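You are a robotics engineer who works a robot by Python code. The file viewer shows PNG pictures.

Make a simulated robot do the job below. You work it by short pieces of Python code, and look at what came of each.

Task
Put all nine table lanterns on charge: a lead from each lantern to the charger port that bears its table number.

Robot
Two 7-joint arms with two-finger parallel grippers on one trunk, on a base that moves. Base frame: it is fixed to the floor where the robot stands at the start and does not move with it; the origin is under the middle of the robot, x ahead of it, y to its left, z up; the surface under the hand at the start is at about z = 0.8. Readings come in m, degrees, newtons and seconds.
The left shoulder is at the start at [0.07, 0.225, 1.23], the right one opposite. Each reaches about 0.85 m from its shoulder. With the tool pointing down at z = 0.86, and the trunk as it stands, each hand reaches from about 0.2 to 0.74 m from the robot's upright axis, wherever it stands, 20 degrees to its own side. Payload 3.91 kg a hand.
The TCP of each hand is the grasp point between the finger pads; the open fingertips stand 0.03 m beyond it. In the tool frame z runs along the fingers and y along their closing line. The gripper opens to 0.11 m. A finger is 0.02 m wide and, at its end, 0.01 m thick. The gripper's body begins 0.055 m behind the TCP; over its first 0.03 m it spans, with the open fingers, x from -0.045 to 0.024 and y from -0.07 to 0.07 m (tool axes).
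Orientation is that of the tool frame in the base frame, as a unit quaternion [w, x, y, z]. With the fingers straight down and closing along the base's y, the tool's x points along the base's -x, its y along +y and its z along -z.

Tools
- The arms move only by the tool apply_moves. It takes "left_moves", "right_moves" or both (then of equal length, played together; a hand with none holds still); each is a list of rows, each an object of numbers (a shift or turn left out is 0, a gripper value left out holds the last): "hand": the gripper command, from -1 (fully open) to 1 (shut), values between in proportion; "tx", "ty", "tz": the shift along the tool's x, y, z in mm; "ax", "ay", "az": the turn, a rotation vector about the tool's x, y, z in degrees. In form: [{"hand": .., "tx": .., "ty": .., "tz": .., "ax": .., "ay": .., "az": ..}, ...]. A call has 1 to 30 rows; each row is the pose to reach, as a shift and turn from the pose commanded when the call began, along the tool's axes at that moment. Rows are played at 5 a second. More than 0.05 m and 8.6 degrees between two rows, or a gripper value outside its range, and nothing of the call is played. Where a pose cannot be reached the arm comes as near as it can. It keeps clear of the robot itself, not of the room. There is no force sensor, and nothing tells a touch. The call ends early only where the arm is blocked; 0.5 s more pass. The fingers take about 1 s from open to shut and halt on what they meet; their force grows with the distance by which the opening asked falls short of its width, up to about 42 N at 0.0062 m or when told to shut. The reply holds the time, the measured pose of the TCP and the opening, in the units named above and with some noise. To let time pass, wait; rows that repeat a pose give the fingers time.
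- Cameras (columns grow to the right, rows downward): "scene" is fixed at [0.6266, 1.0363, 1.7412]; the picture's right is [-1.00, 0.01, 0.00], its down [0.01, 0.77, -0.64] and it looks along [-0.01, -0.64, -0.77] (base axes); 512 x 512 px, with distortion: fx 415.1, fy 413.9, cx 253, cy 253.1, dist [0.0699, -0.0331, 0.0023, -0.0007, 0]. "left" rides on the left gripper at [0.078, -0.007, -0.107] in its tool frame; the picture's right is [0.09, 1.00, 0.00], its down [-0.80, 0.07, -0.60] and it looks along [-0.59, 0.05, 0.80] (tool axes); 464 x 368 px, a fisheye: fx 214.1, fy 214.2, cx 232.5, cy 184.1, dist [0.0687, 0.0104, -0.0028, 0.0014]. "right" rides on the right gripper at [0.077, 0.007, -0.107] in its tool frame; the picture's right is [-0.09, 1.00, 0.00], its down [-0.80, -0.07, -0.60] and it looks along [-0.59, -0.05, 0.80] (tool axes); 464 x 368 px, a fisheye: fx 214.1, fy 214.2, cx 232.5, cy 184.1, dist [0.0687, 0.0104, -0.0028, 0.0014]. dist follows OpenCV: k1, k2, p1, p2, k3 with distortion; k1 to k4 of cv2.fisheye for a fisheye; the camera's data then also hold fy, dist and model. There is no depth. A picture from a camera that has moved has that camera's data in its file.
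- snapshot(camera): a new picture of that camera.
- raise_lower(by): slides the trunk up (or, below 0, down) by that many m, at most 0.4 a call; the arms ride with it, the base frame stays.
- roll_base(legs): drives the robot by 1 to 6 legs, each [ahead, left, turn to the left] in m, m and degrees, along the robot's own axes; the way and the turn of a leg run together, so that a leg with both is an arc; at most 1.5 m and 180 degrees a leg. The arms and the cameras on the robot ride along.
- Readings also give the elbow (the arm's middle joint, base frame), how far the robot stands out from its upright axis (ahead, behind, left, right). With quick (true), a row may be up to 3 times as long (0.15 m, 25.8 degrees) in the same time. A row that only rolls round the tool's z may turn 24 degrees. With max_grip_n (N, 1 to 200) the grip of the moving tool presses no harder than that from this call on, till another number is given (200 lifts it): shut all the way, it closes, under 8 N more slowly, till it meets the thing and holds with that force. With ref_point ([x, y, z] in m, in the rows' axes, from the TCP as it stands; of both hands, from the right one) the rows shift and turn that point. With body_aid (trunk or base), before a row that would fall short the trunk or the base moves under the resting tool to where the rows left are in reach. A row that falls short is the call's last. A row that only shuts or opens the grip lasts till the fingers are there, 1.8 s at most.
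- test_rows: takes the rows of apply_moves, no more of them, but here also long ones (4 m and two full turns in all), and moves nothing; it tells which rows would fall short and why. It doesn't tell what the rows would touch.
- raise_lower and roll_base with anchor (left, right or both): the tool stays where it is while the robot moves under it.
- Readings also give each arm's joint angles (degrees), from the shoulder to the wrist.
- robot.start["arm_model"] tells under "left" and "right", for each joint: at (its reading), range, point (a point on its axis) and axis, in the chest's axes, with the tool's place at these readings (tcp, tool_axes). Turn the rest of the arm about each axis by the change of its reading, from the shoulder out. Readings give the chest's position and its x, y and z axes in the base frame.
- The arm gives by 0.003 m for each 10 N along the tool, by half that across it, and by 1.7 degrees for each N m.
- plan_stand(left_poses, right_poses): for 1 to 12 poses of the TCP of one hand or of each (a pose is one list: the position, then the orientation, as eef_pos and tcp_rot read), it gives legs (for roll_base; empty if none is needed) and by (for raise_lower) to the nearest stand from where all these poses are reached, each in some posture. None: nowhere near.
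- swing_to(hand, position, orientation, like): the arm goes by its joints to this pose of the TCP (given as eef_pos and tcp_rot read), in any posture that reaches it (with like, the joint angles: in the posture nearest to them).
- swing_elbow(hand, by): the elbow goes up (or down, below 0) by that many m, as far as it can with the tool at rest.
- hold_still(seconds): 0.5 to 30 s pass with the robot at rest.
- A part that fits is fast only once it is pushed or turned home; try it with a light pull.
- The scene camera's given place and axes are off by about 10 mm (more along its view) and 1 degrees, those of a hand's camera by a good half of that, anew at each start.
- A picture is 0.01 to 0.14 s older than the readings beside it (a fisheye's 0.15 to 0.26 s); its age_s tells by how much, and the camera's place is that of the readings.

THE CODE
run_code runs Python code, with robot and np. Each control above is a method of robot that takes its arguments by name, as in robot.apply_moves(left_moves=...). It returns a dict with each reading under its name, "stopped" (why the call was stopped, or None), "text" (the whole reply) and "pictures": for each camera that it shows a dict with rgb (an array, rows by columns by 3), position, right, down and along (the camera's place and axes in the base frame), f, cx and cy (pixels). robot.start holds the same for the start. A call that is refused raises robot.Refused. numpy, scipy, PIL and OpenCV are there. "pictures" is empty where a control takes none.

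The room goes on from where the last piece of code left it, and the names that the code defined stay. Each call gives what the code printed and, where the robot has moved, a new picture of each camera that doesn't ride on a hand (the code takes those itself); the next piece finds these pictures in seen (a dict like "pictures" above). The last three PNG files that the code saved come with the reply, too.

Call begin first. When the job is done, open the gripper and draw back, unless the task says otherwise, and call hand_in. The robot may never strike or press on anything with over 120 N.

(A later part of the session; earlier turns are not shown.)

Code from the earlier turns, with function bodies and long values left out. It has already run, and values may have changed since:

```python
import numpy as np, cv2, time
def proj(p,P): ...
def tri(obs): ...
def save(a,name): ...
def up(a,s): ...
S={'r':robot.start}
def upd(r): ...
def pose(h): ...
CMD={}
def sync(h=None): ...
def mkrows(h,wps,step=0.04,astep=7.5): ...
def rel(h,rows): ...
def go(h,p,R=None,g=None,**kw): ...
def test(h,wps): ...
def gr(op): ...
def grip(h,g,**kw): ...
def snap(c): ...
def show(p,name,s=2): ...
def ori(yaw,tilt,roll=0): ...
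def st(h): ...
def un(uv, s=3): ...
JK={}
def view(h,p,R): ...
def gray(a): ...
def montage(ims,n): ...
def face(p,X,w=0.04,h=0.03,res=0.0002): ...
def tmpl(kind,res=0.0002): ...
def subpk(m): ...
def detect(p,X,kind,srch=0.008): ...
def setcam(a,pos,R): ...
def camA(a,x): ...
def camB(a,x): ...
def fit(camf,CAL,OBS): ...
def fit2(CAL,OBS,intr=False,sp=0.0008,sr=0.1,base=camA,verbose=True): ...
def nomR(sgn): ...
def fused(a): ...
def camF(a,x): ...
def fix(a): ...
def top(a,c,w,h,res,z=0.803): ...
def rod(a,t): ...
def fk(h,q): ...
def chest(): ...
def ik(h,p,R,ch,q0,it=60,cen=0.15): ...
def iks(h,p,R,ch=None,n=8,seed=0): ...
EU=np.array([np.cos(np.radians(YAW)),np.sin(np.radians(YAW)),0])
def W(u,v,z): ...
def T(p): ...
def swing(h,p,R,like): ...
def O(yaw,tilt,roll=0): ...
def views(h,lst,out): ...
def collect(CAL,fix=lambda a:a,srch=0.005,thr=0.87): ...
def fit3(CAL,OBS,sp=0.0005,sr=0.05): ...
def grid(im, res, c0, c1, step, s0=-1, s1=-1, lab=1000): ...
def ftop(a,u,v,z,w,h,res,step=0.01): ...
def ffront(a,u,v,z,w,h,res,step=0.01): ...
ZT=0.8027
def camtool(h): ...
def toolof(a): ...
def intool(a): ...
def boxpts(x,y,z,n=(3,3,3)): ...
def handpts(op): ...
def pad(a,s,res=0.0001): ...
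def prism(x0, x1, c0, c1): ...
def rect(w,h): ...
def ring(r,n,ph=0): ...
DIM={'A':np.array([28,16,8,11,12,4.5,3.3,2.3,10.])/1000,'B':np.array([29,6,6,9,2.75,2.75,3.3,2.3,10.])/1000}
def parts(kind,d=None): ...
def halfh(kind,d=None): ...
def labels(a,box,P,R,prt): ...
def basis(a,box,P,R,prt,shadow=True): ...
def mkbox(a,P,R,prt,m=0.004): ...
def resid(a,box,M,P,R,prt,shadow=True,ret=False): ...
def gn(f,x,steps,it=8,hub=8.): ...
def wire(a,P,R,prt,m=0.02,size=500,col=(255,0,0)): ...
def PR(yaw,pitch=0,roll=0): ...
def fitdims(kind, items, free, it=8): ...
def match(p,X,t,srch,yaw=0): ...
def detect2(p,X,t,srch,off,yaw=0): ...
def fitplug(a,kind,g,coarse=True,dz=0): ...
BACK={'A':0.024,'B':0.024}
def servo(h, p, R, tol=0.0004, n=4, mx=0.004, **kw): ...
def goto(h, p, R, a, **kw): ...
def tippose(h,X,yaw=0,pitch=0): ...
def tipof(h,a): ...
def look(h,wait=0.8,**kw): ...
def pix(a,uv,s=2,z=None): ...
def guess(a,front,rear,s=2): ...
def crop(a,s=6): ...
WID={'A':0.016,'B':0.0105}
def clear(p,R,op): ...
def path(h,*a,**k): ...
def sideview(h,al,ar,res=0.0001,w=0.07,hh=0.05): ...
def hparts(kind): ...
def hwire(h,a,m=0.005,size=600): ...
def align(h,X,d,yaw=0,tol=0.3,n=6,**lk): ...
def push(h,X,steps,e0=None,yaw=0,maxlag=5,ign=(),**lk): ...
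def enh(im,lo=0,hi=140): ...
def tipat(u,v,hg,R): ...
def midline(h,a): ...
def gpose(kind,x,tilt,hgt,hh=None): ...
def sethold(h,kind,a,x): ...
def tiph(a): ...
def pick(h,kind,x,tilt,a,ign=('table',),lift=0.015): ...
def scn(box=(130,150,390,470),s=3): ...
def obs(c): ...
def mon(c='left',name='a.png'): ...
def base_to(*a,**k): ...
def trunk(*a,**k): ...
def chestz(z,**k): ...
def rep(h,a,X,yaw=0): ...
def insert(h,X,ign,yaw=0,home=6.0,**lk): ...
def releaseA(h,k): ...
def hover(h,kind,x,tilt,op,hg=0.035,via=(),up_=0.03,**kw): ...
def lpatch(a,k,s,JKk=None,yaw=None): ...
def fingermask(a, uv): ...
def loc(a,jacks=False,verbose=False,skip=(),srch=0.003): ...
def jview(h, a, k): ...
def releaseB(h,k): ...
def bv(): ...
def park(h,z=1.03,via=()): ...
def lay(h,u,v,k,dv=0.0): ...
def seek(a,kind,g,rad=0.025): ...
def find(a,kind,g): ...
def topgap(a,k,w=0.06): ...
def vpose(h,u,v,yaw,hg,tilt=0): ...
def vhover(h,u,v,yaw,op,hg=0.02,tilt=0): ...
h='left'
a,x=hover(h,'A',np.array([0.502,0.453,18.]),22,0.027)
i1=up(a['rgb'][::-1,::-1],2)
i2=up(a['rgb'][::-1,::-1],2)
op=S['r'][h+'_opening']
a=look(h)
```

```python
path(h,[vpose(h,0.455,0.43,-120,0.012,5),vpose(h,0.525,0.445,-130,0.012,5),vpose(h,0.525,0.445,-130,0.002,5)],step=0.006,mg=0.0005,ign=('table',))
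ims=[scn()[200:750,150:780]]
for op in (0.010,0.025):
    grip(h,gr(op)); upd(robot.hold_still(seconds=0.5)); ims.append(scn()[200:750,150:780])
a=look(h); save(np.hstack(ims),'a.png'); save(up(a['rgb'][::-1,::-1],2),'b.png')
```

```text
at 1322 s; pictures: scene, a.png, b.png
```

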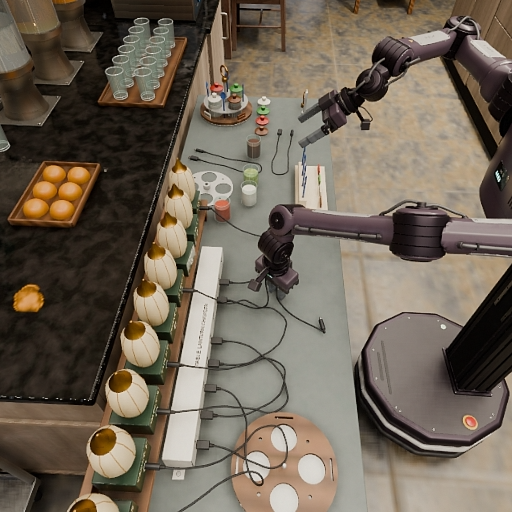

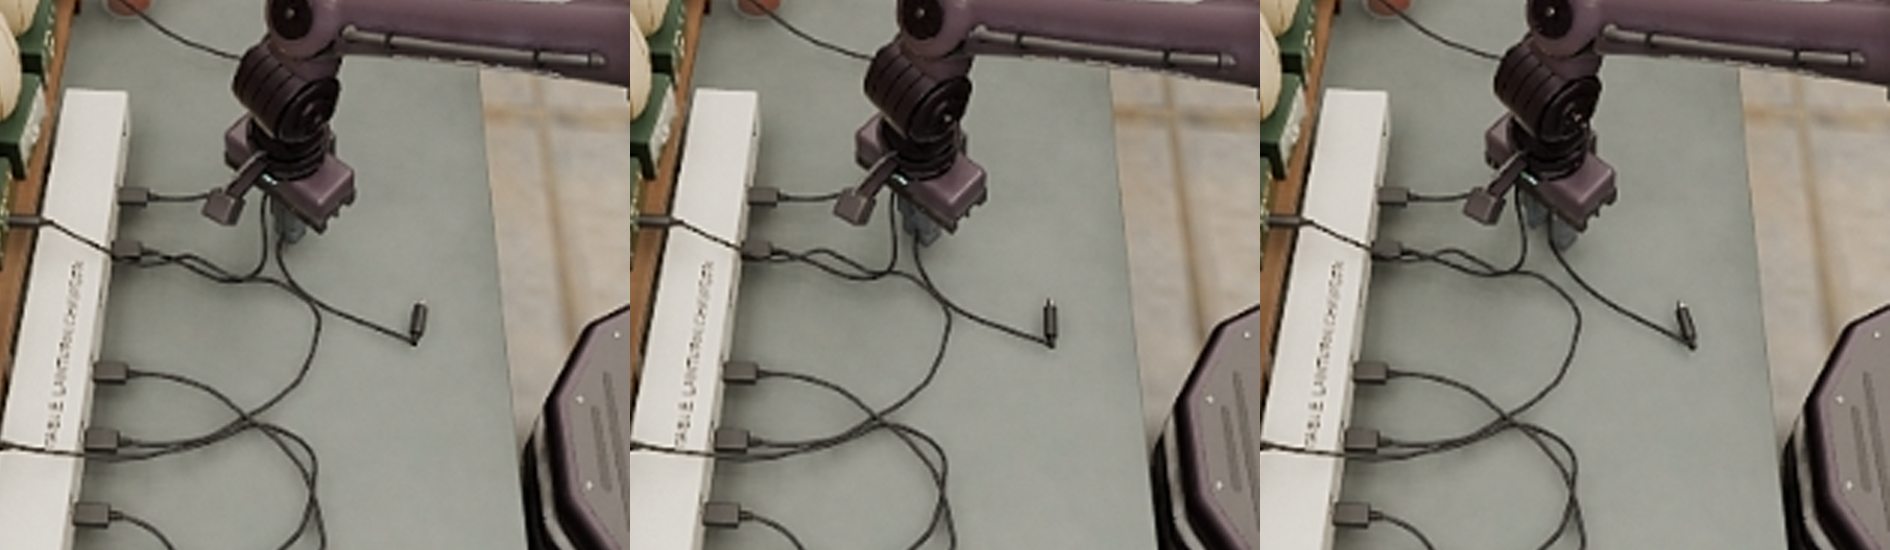

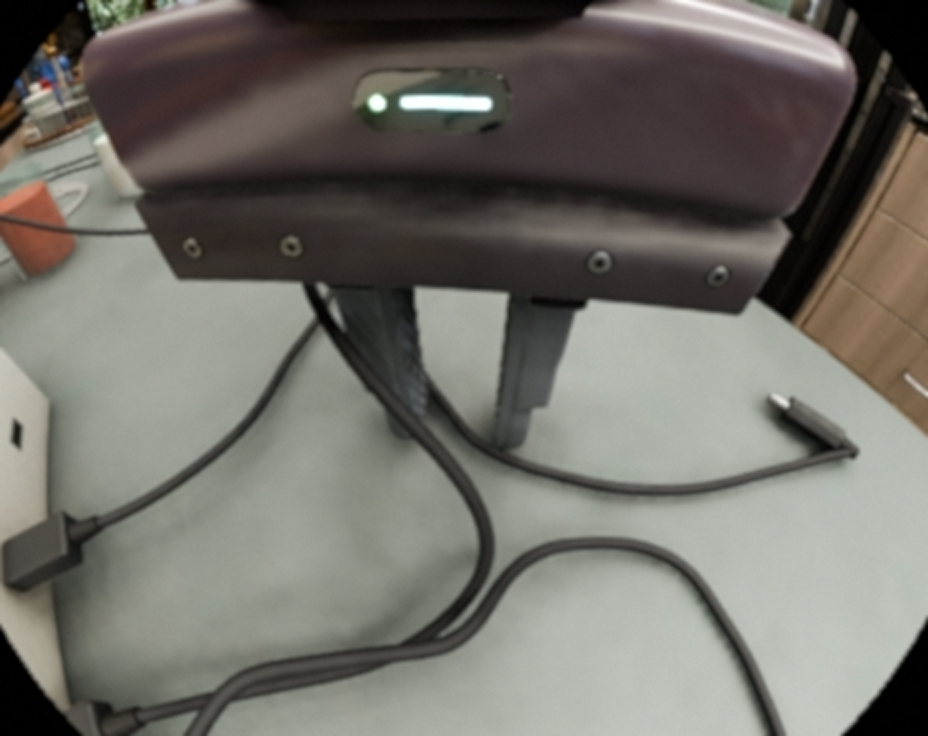

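```python
ims=[]
for hg in (0.015,0.04,0.10):
    path(h,[vpose(h,0.525,0.445,-130,hg,5)],step=0.004,mg=0.0005,ign=('table',)); upd(robot.hold_still(seconds=0.5)); ims.append(scn()[200:750,150:780])
a=look(h); save(np.hstack(ims),'a.png'); save(up(a['rgb'][::-1,::-1],2),'b.png')
```

```text
at 1331 s; pictures: scene, a.png, b.png
```

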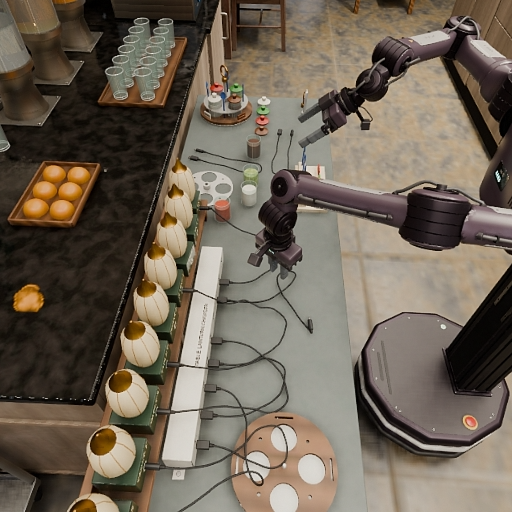

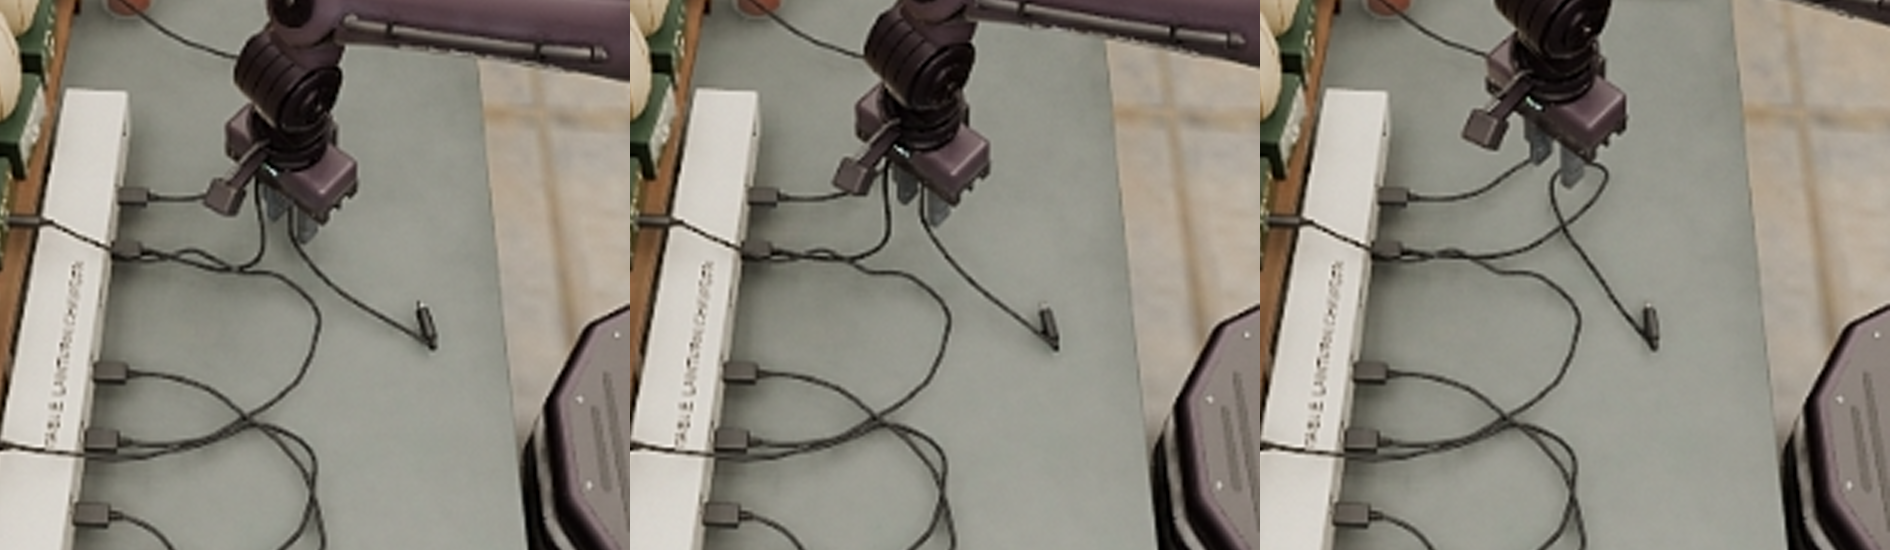

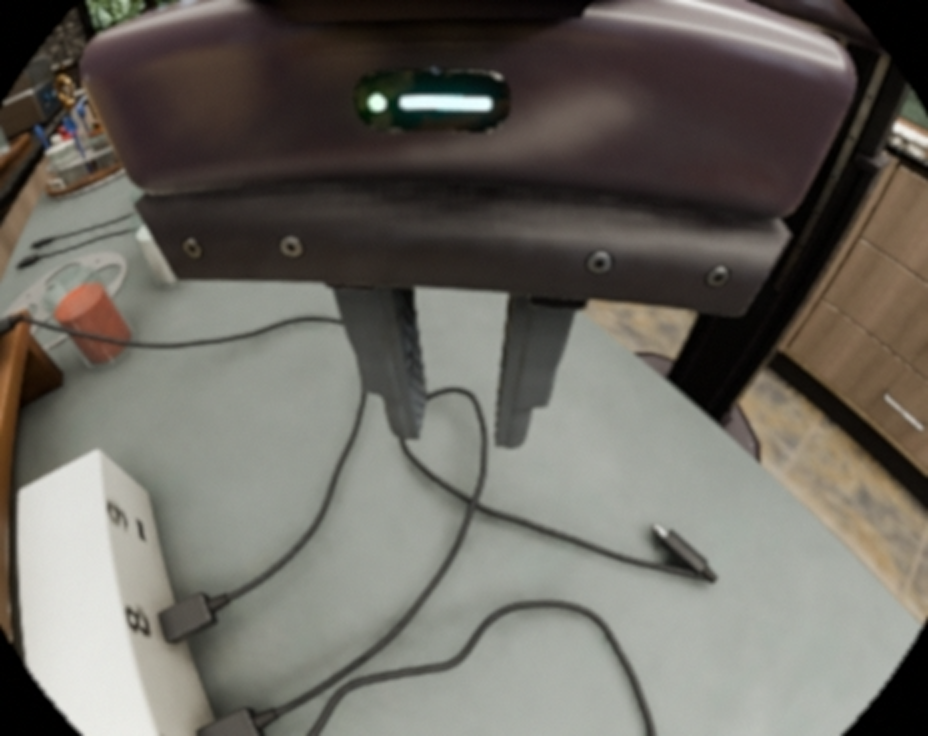

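```python
g=guess(a,(665,537),(698,568)); print(g)
a,x=hover(h,'B',g,28,0.02,via=[vpose(h,0.46,0.52,-95,0.11,20)])
save(ftop(a,x[0],x[1]+0.02,ZT+0.005,0.1,0.1,0.1/800),'c.png'); print(BACK,DIM,WID)
```

```text
[  0.4386   0.5246 -86.3404]
left [0.4755 0.5198 0.8652] err mm [ 1.1 -0.5 -1.4] deg [-0.07 -0.04 -0.1 ] op 0.0201 q [82.9, 49.0, -103.7, 87.4, -51.3, 16.9, 44.1] t 1335.1
seek [  0.4387   0.5231 -83.3404] 0.69 fit [  0.4377   0.5266 -86.6909] 14.1
Traceback (most recent call last):
  File "code120", line 2, in <module>
    a,x=hover(h,'B',g,28,0.02,via=[vpose(h,0.46,0.52,-95,0.11,20)])
        ~~~~~^^^^^^^^^^^^^^^^^^^^^^^^^^^^^^^^^^^^^^^^^^^^^^^^^^^^^^
  File "code49", line 21, in hover
    a=look(h); x1=find(a,kind,x)
                  ~~~~^^^^^^^^^^
  File "code62", line 19, in find
    if rms>14: raise RuntimeError('bad fit')
               ^^^^^^^^^^^^^^^^^^^^^^^^^^^^^
RuntimeError: bad fit
at 1336 s; pictures: scene, b.png
```

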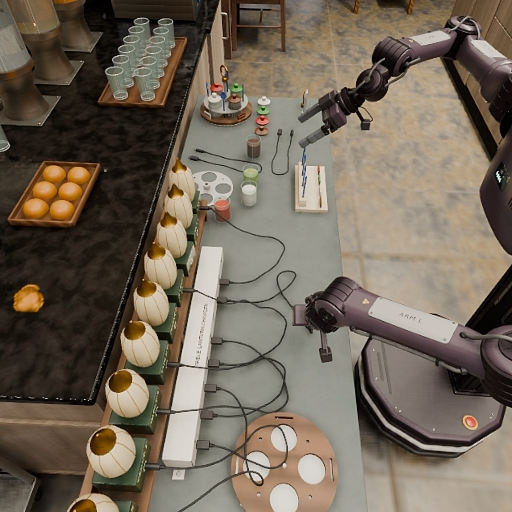

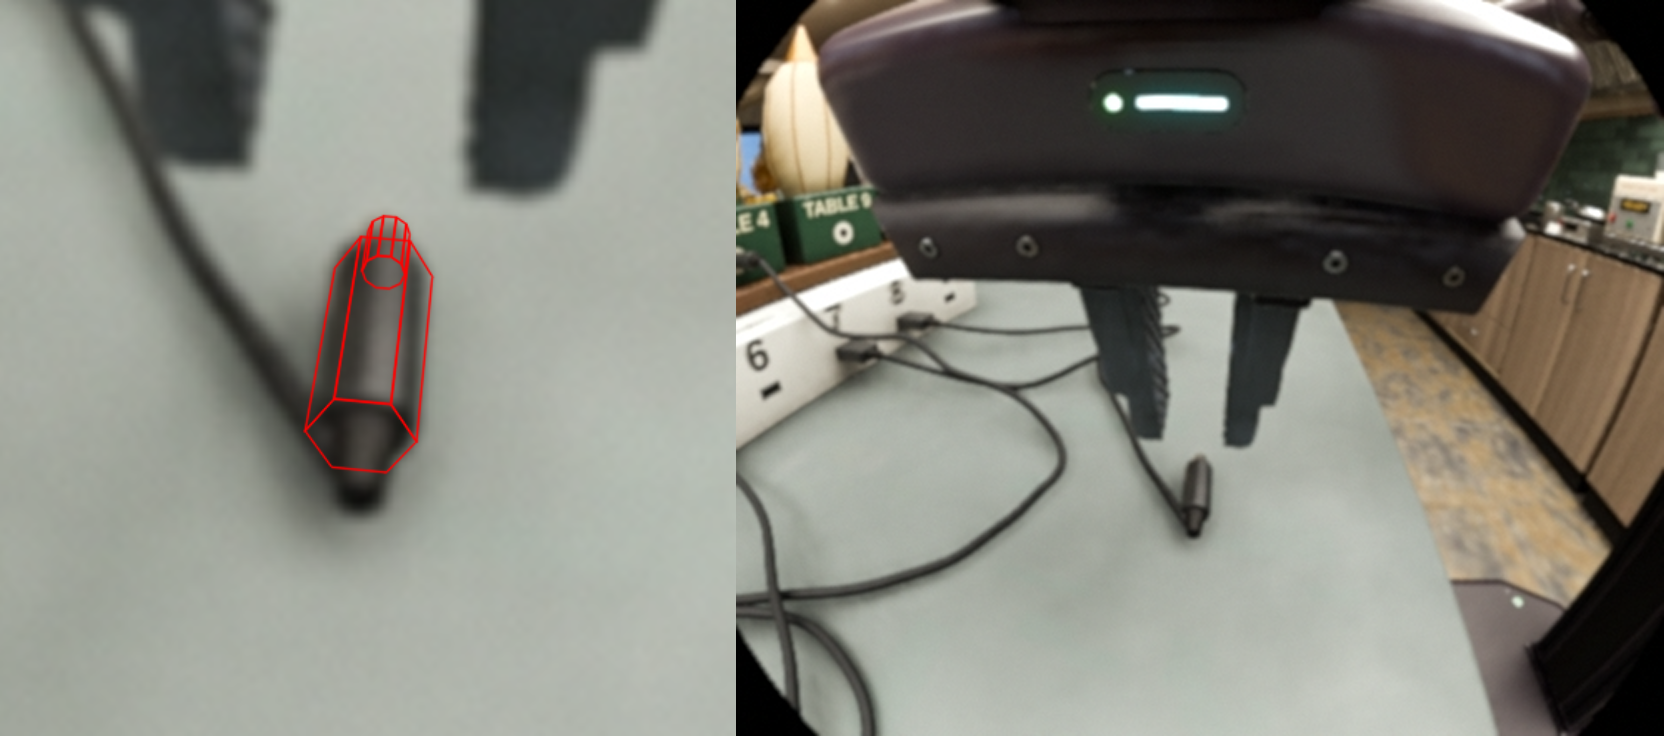

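```python
print(BACK,DIM,WID)
x=np.array([0.4377,0.5266,-86.7]); d=lambda y:np.array([np.cos(np.radians(y)),np.sin(np.radians(y))])
Pb=x[:2]-0.037*d(x[2])
def tp(y,hg,r=0.042): c=Pb+r*d(y); return vpose(h,c[0],c[1],y,hg,8)
path(h,[tp(x[2],0.03)]); a=look(h); goto(h,*tp(x[2],0.012),a,mg=0.001,ign=('table',)); a=look(h); i1=up(a['rgb'][::-1,::-1],2)
off=CMD[h][0]-tp(x[2],0.012)[0]; print(off)
tq=lambda y,hg:(tp(y,hg)[0]+off,tp(y,hg)[1])
path(h,[tq(x[2],0.002)]+[tq(x[2]-t,0.002) for t in (10,20,30,38)],step=0.004,mg=0.0005,ign=('table',))
a=look(h); i2=up(a['rgb'][::-1,::-1],2); path(h,[tq(x[2]-35,0.002),tq(x[2]-35,0.04)],mg=0.0005,ign=('table',)); a=look(h); st(h)
save(np.hstack([i1,i2]),'b.png'); save(ftop(a,0.435,0.55,ZT+0.005,0.1,0.1,0.1/800),'c.png')
```

```text
{'A': 0.024, 'B': 0.024} {'A': array([0.0273, 0.0156, 0.0074, 0.008 , 0.0118, 0.0043, 0.0033, 0.0023, 0.01  ]), 'B': array([0.028 , 0.0059, 0.005 , 0.008 , 0.0026, 0.0027, 0.0033, 0.0023, 0.01  ])} {'A': 0.016, 'B': 0.0105}
[-0.0006  0.0004  0.0012]
left [0.4492 0.5025 0.8704] err mm [-1.9  1.6 -0.6] deg [-0.02  0.24 -0.  ] op 0.0204 q [95.0, 33.6, -115.6, 88.3, -64.0, 12.3, 23.4] t 1344.5
at 1344 s; pictures: scene, b.png, c.png
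```

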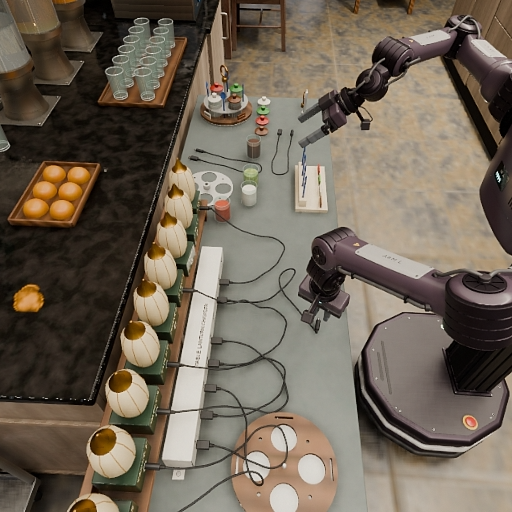

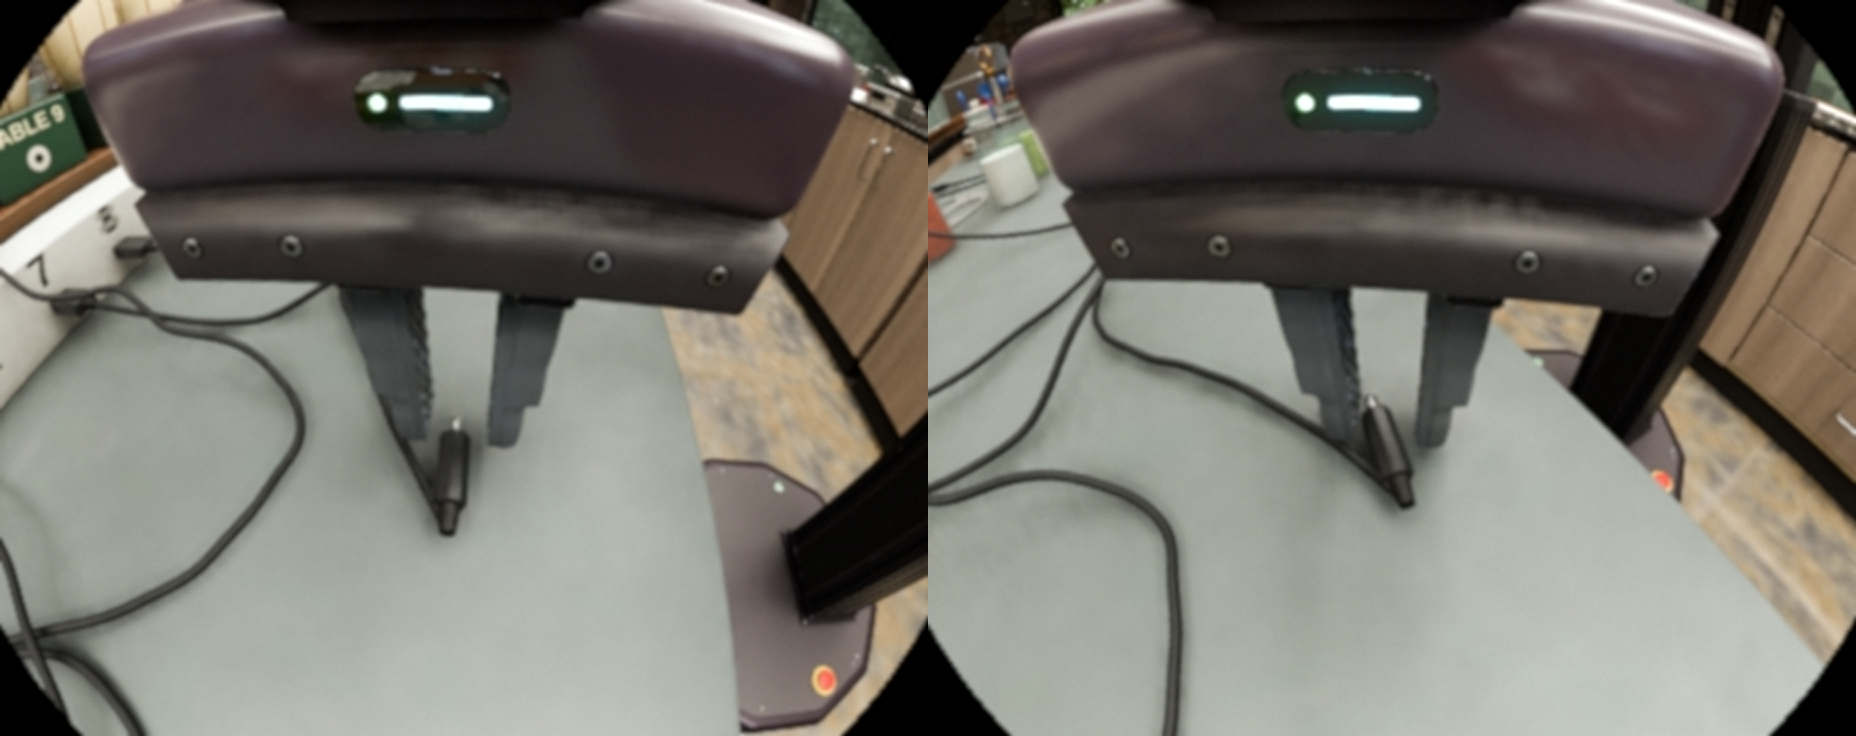

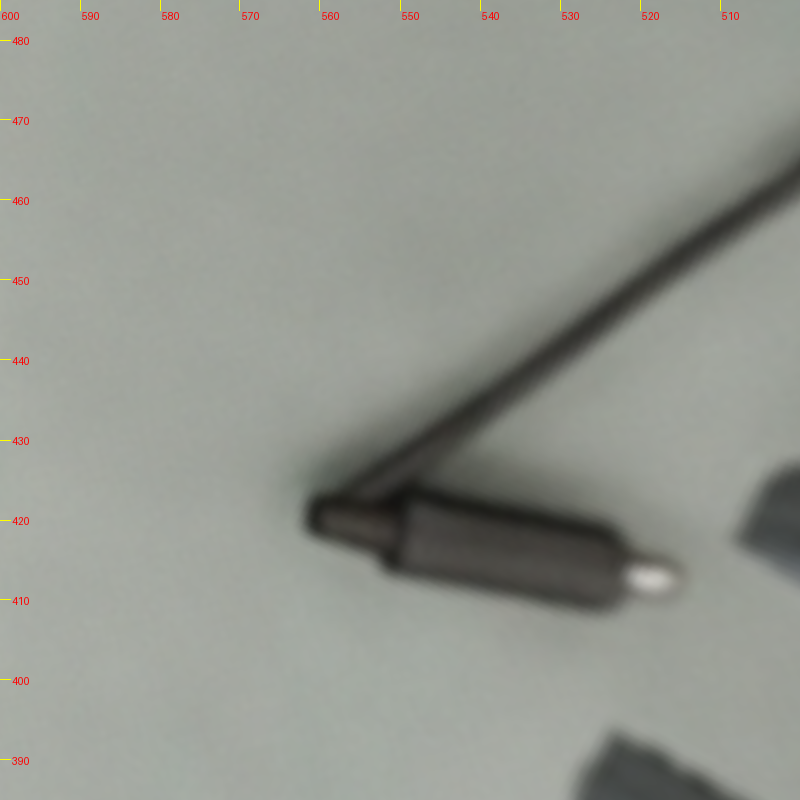

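```python
x=np.array([0.4135,0.523,-100.]); Pb=x[:2]-0.037*d(x[2])
path(h,[tp(x[2],0.03,0.038)]); a=look(h); goto(h,*tp(x[2],0.012,0.038),a,mg=0.001,ign=('table',)); a=look(h); i1=up(a['rgb'][::-1,::-1],2)
off=CMD[h][0]-tp(x[2],0.012,0.038)[0]; print(off)
tq=lambda y,hg:(tp(y,hg,0.038)[0]+off,tp(y,hg,0.038)[1])
path(h,[tq(x[2],0.0005)],step=0.004,mg=0.0005,ign=('table',)); grip(h,gr(0.007)); print(S['r'][h+'_opening'])
path(h,[tq(x[2],0.0025)]+[tq(x[2]-t,0.0025) for t in (10,20,30)]+[tq(x[2]-30,0.0005)],step=0.004,mg=0.0005,ign=('table',))
grip(h,gr(0.018)); a=look(h); i2=up(a['rgb'][::-1,::-1],2); path(h,[tq(x[2]-30,0.04)],mg=0.0005,ign=('table',)); a=look(h); st(h)
save(np.hstack([i1,i2]),'b.png'); save(ftop(a,0.42,0.55,ZT+0.005,0.1,0.1,0.1/800),'c.png')
```

```text
[ 0.0011 -0.0005  0.0009]
0.0106
left [0.4359 0.5025 0.8716] err mm [ 0.5 -1.1  0.9] deg [ 0.03 -0.02 -0.07] op 0.0178 q [94.5, 34.4, -115.5, 90.9, -64.6, 10.9, 16.6] t 1355.5
at 1355 s; pictures: scene, b.png, c.png
```

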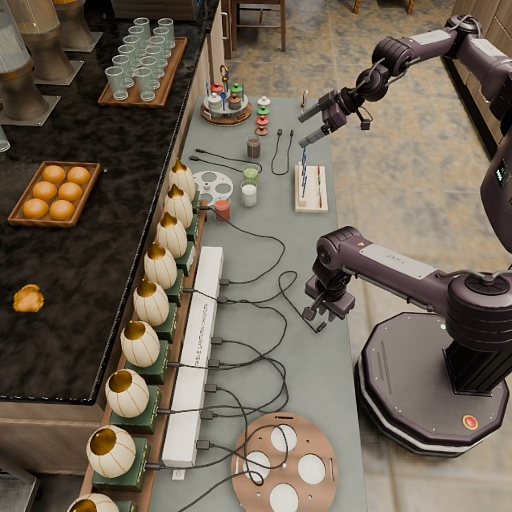

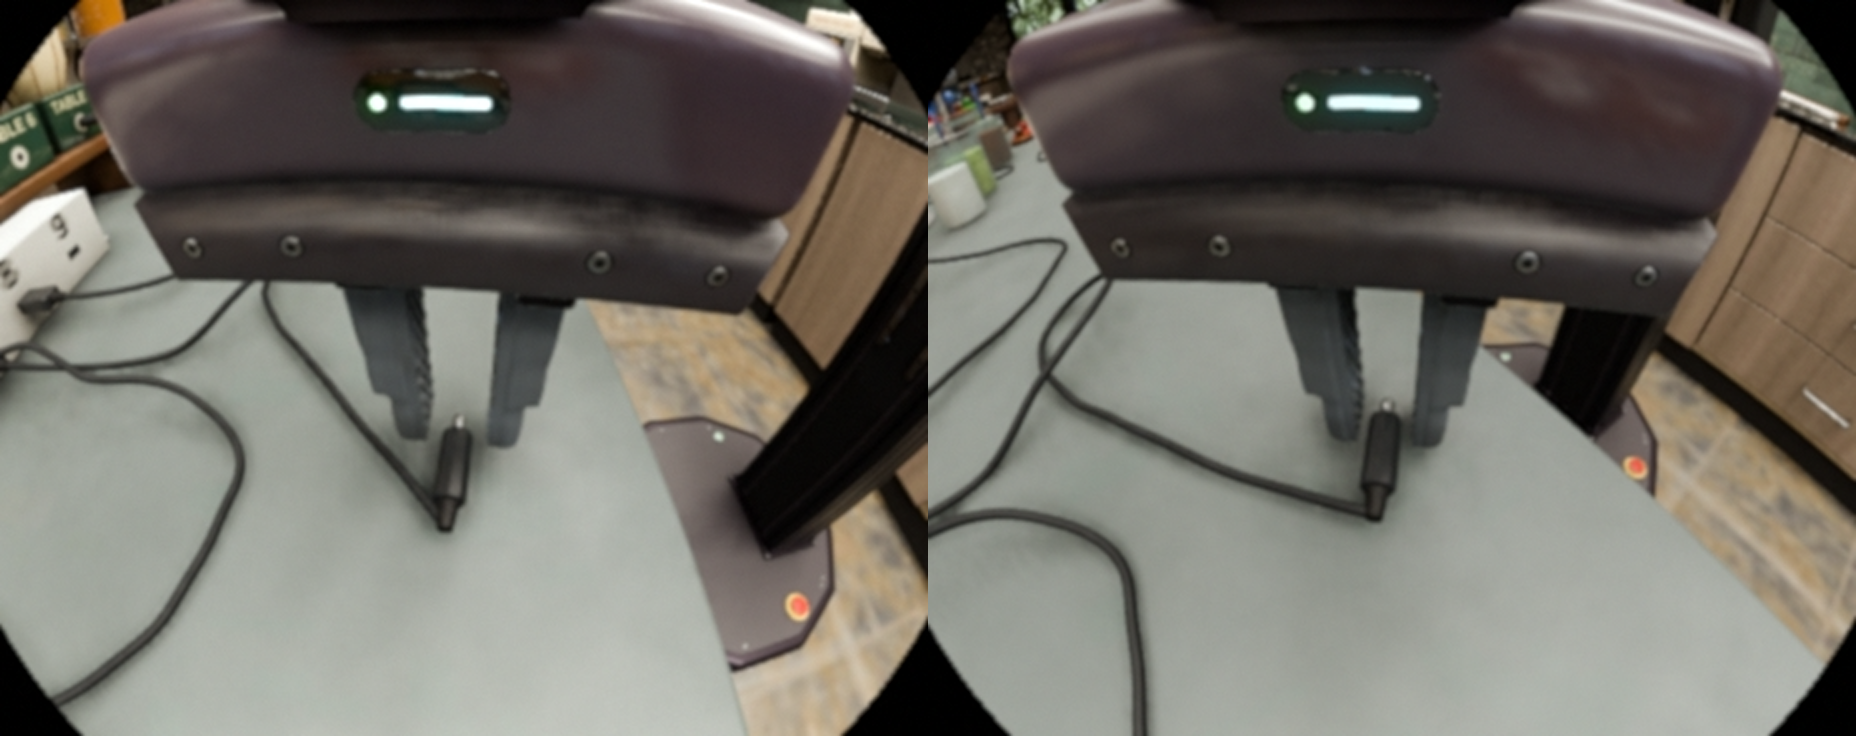

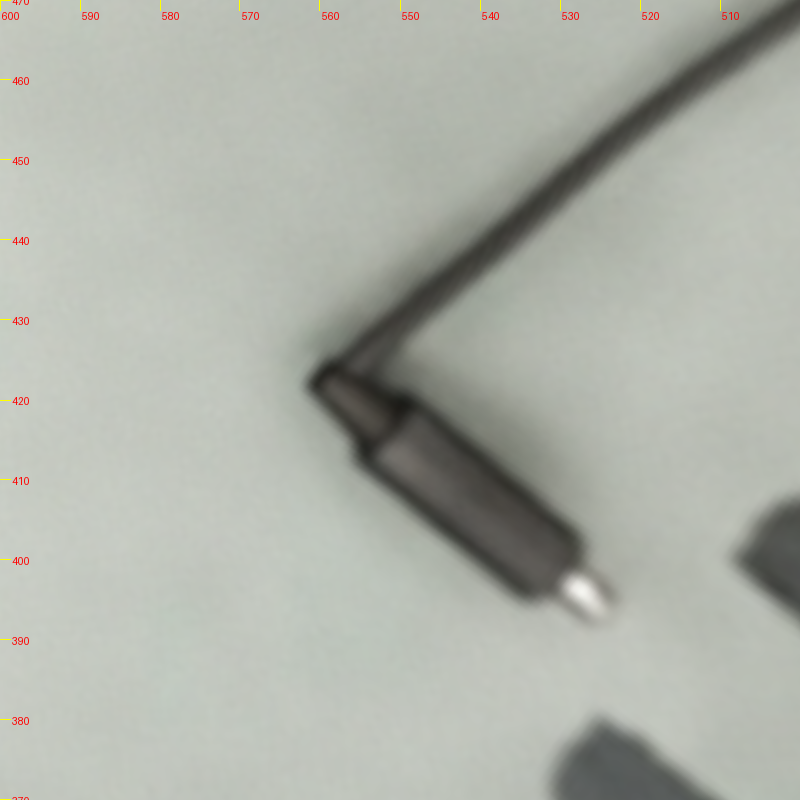

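```python
a,x=hover(h,'B',np.array([0.399,0.531,-129.5]),28,0.021,up_=0.01)
pick(h,'B',x,28,a); st(h)
```

```text
left [0.4538 0.5222 0.8655] err mm [-0.8  0.1 -1.1] deg [-0.21 -0.02 -0.05] op 0.0209 q [89.7, 33.9, -115.4, 72.3, -64.9, 35.4, 0.5] t 1357.4
seek [   0.3981    0.5303 -129.5   ] 0.74 fit [   0.4002    0.5328 -130.9595] 9.6
x [   0.4002    0.5328 -130.9595] x1 [   0.3984    0.5317 -130.1043] 12.17381030432728
tip height -0.56 n 0
x0 [   0.3995    0.5319 -129.5623] 10.825312384706653
op 0.0106
held [-13.5048   0.35    34.1499] tilt 28.29973629669966
op 0.0106
left [0.4579 0.5226 0.8437] err mm [ 1.3 -0.4 -1.3] deg [-0.15  0.16 -0.13] op 0.0106 q [87.2, 31.5, -116.4, 68.0, -63.8, 35.9, -2.0] t 1364.3
at 1364 s; pictures: scene, b.png, a.png
```

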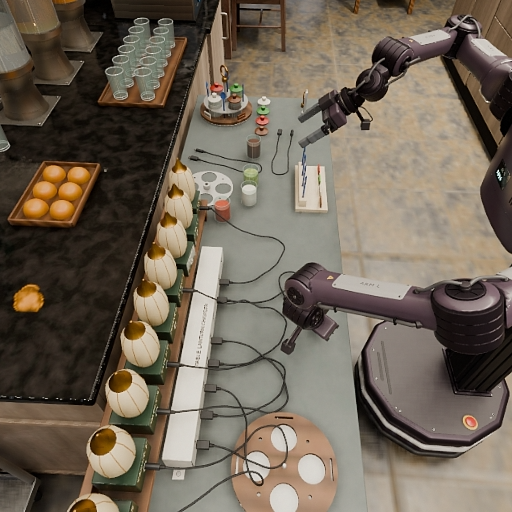

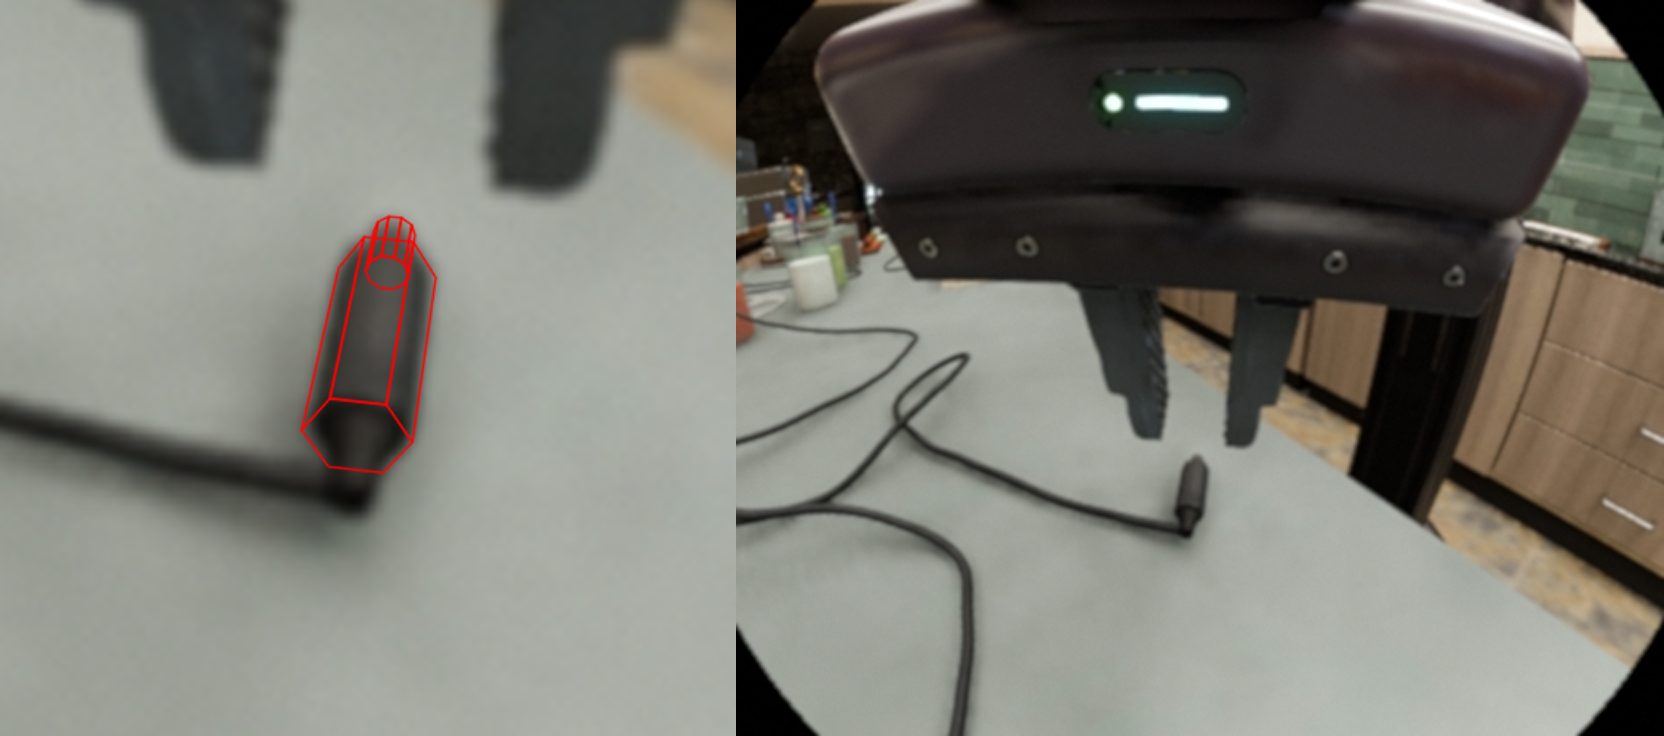

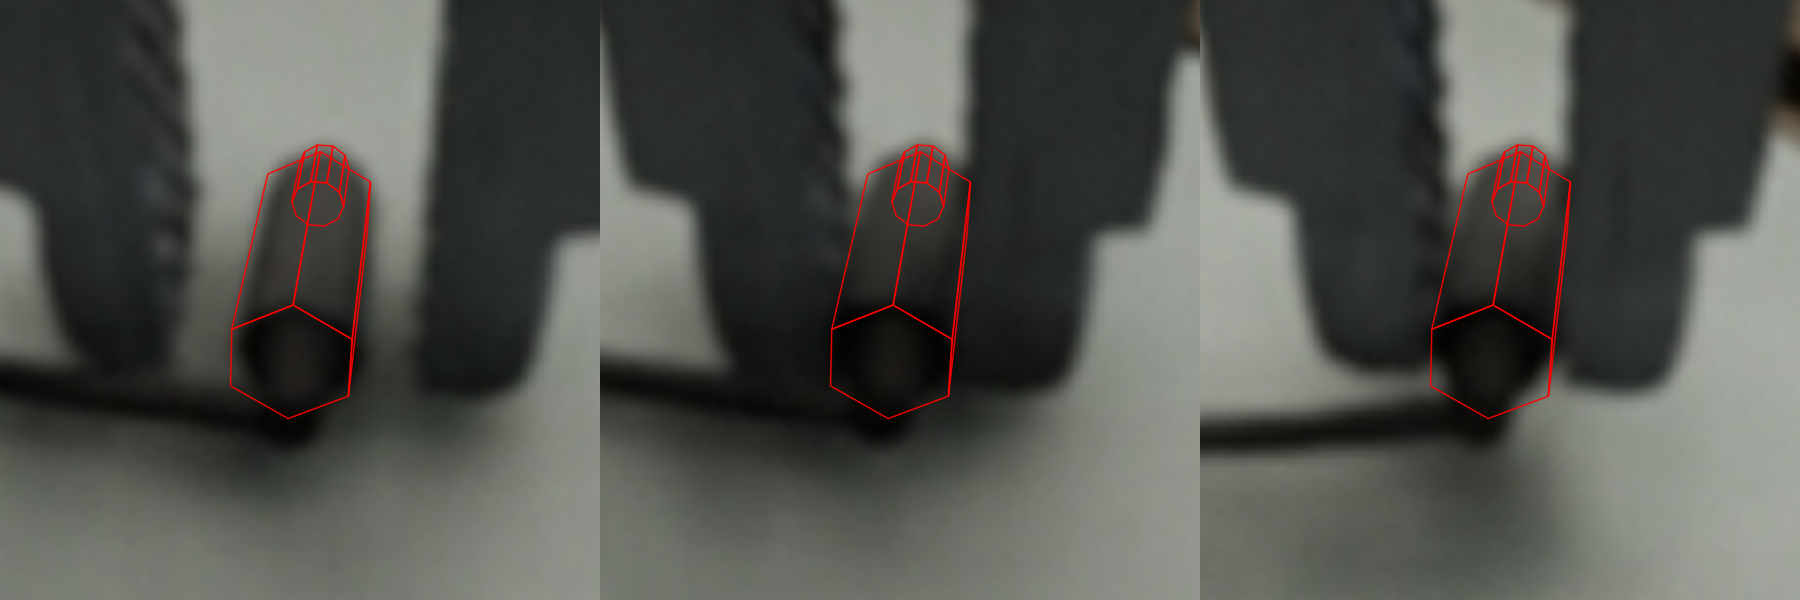

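```python
path(h,[tippose(h,W(0.42,0.57,0.95),-125,0),tippose(h,W(0.44,0.60,1.10),-85,5)],step=0.012)
path(h,[tippose(h,W(0.47,0.62,1.15),-15,12)],step=0.012); a=look(h); st(h)
save(np.hstack([scn(),cv2.resize(up(a['rgb'][::-1,::-1],2),(1210,960))]),'a.png')
```

```text
left [0.4728 0.5998 1.1648] err mm [-1.7  1.7 -0.8] deg [-0.1   0.06 -0.38] op 0.0106 q [123.9, 71.9, -99.5, 121.6, -70.7, -2.6, 126.3] t 1373.6
at 1374 s; pictures: scene, a.png
```

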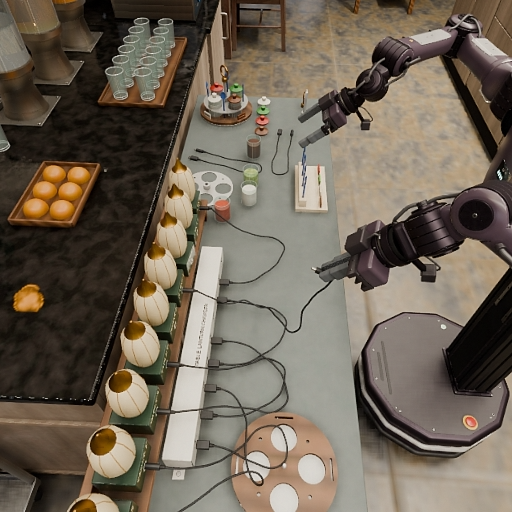

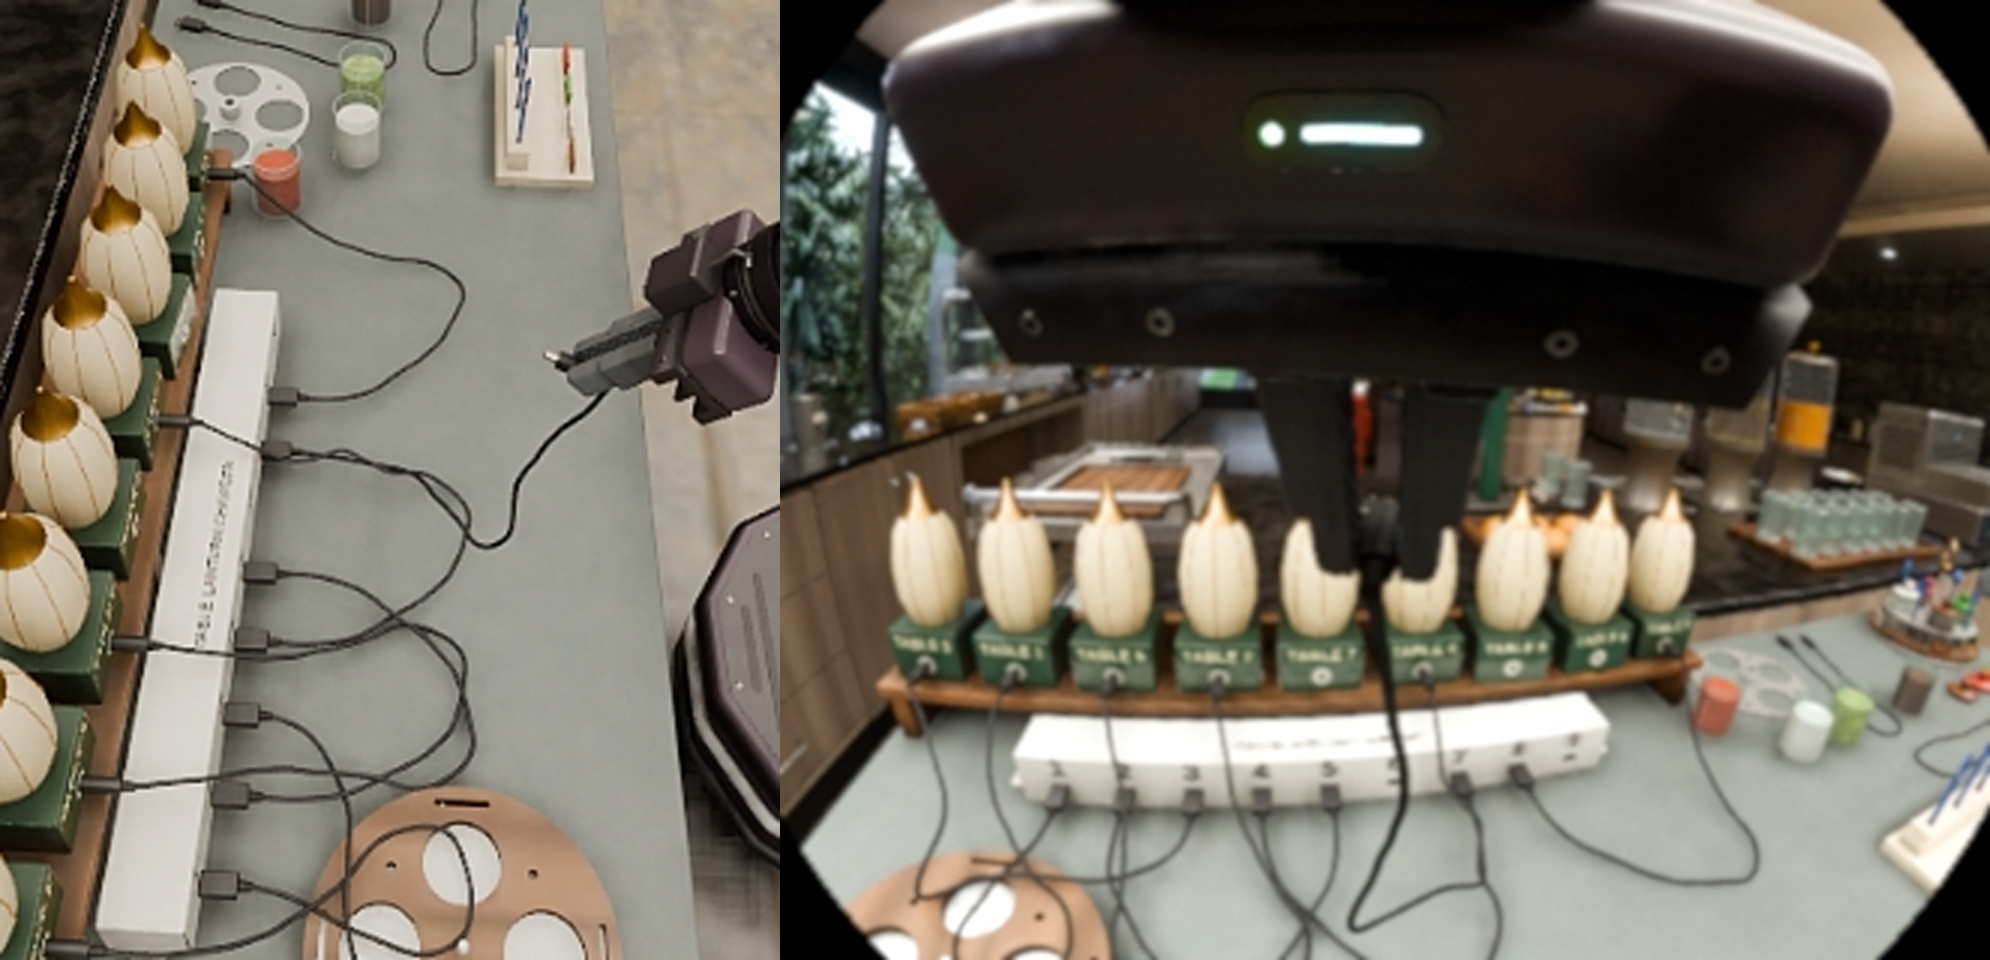

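```python
k=7
path(h,[tippose(h,W(0.48,0.65,1.02),-8,5)],step=0.012); base_to(0,0.43)
path(h,[tippose(h,W(0.63,0.66,0.95),-3,0),tippose(h,W(0.70,0.6075,0.91),0,0),tippose(h,JK[k]-EU*0.025)],step=0.012); st(h)
a=look(h,jacks=(9,6,4,2,5),verbose=True); rep(h,a,JK[k]); jview(h,a,k); save(scn(),'a.png')
```

```text
base [0.0008 0.4339] 0.05
left [0.7467 0.5541 0.9158] err mm [ 0.4 -1.7  1.3] deg [ 0.07  0.03 -0.43] op 0.0106 q [92.5, 24.2, -111.9, 63.7, -50.7, -7.7, 131.1] t 1383.9
loc {'d4': 0.09, 'd6': 0.31, 't5l': 0.15, 't5r': 0.14, 't2l': 0.21, 't2r': 0.35, 't4l': 0.35, 't4r': 0.29, 'j9': 0.11, 't9l': 0.18} [ 0.06  0.05 -0.77]
tip [-24.54  -2.66   1.01] rot [ 0.   0.1 -0.3] op 0.0106 n 10
at 1385 s; pictures: scene, b.png, a.png
```

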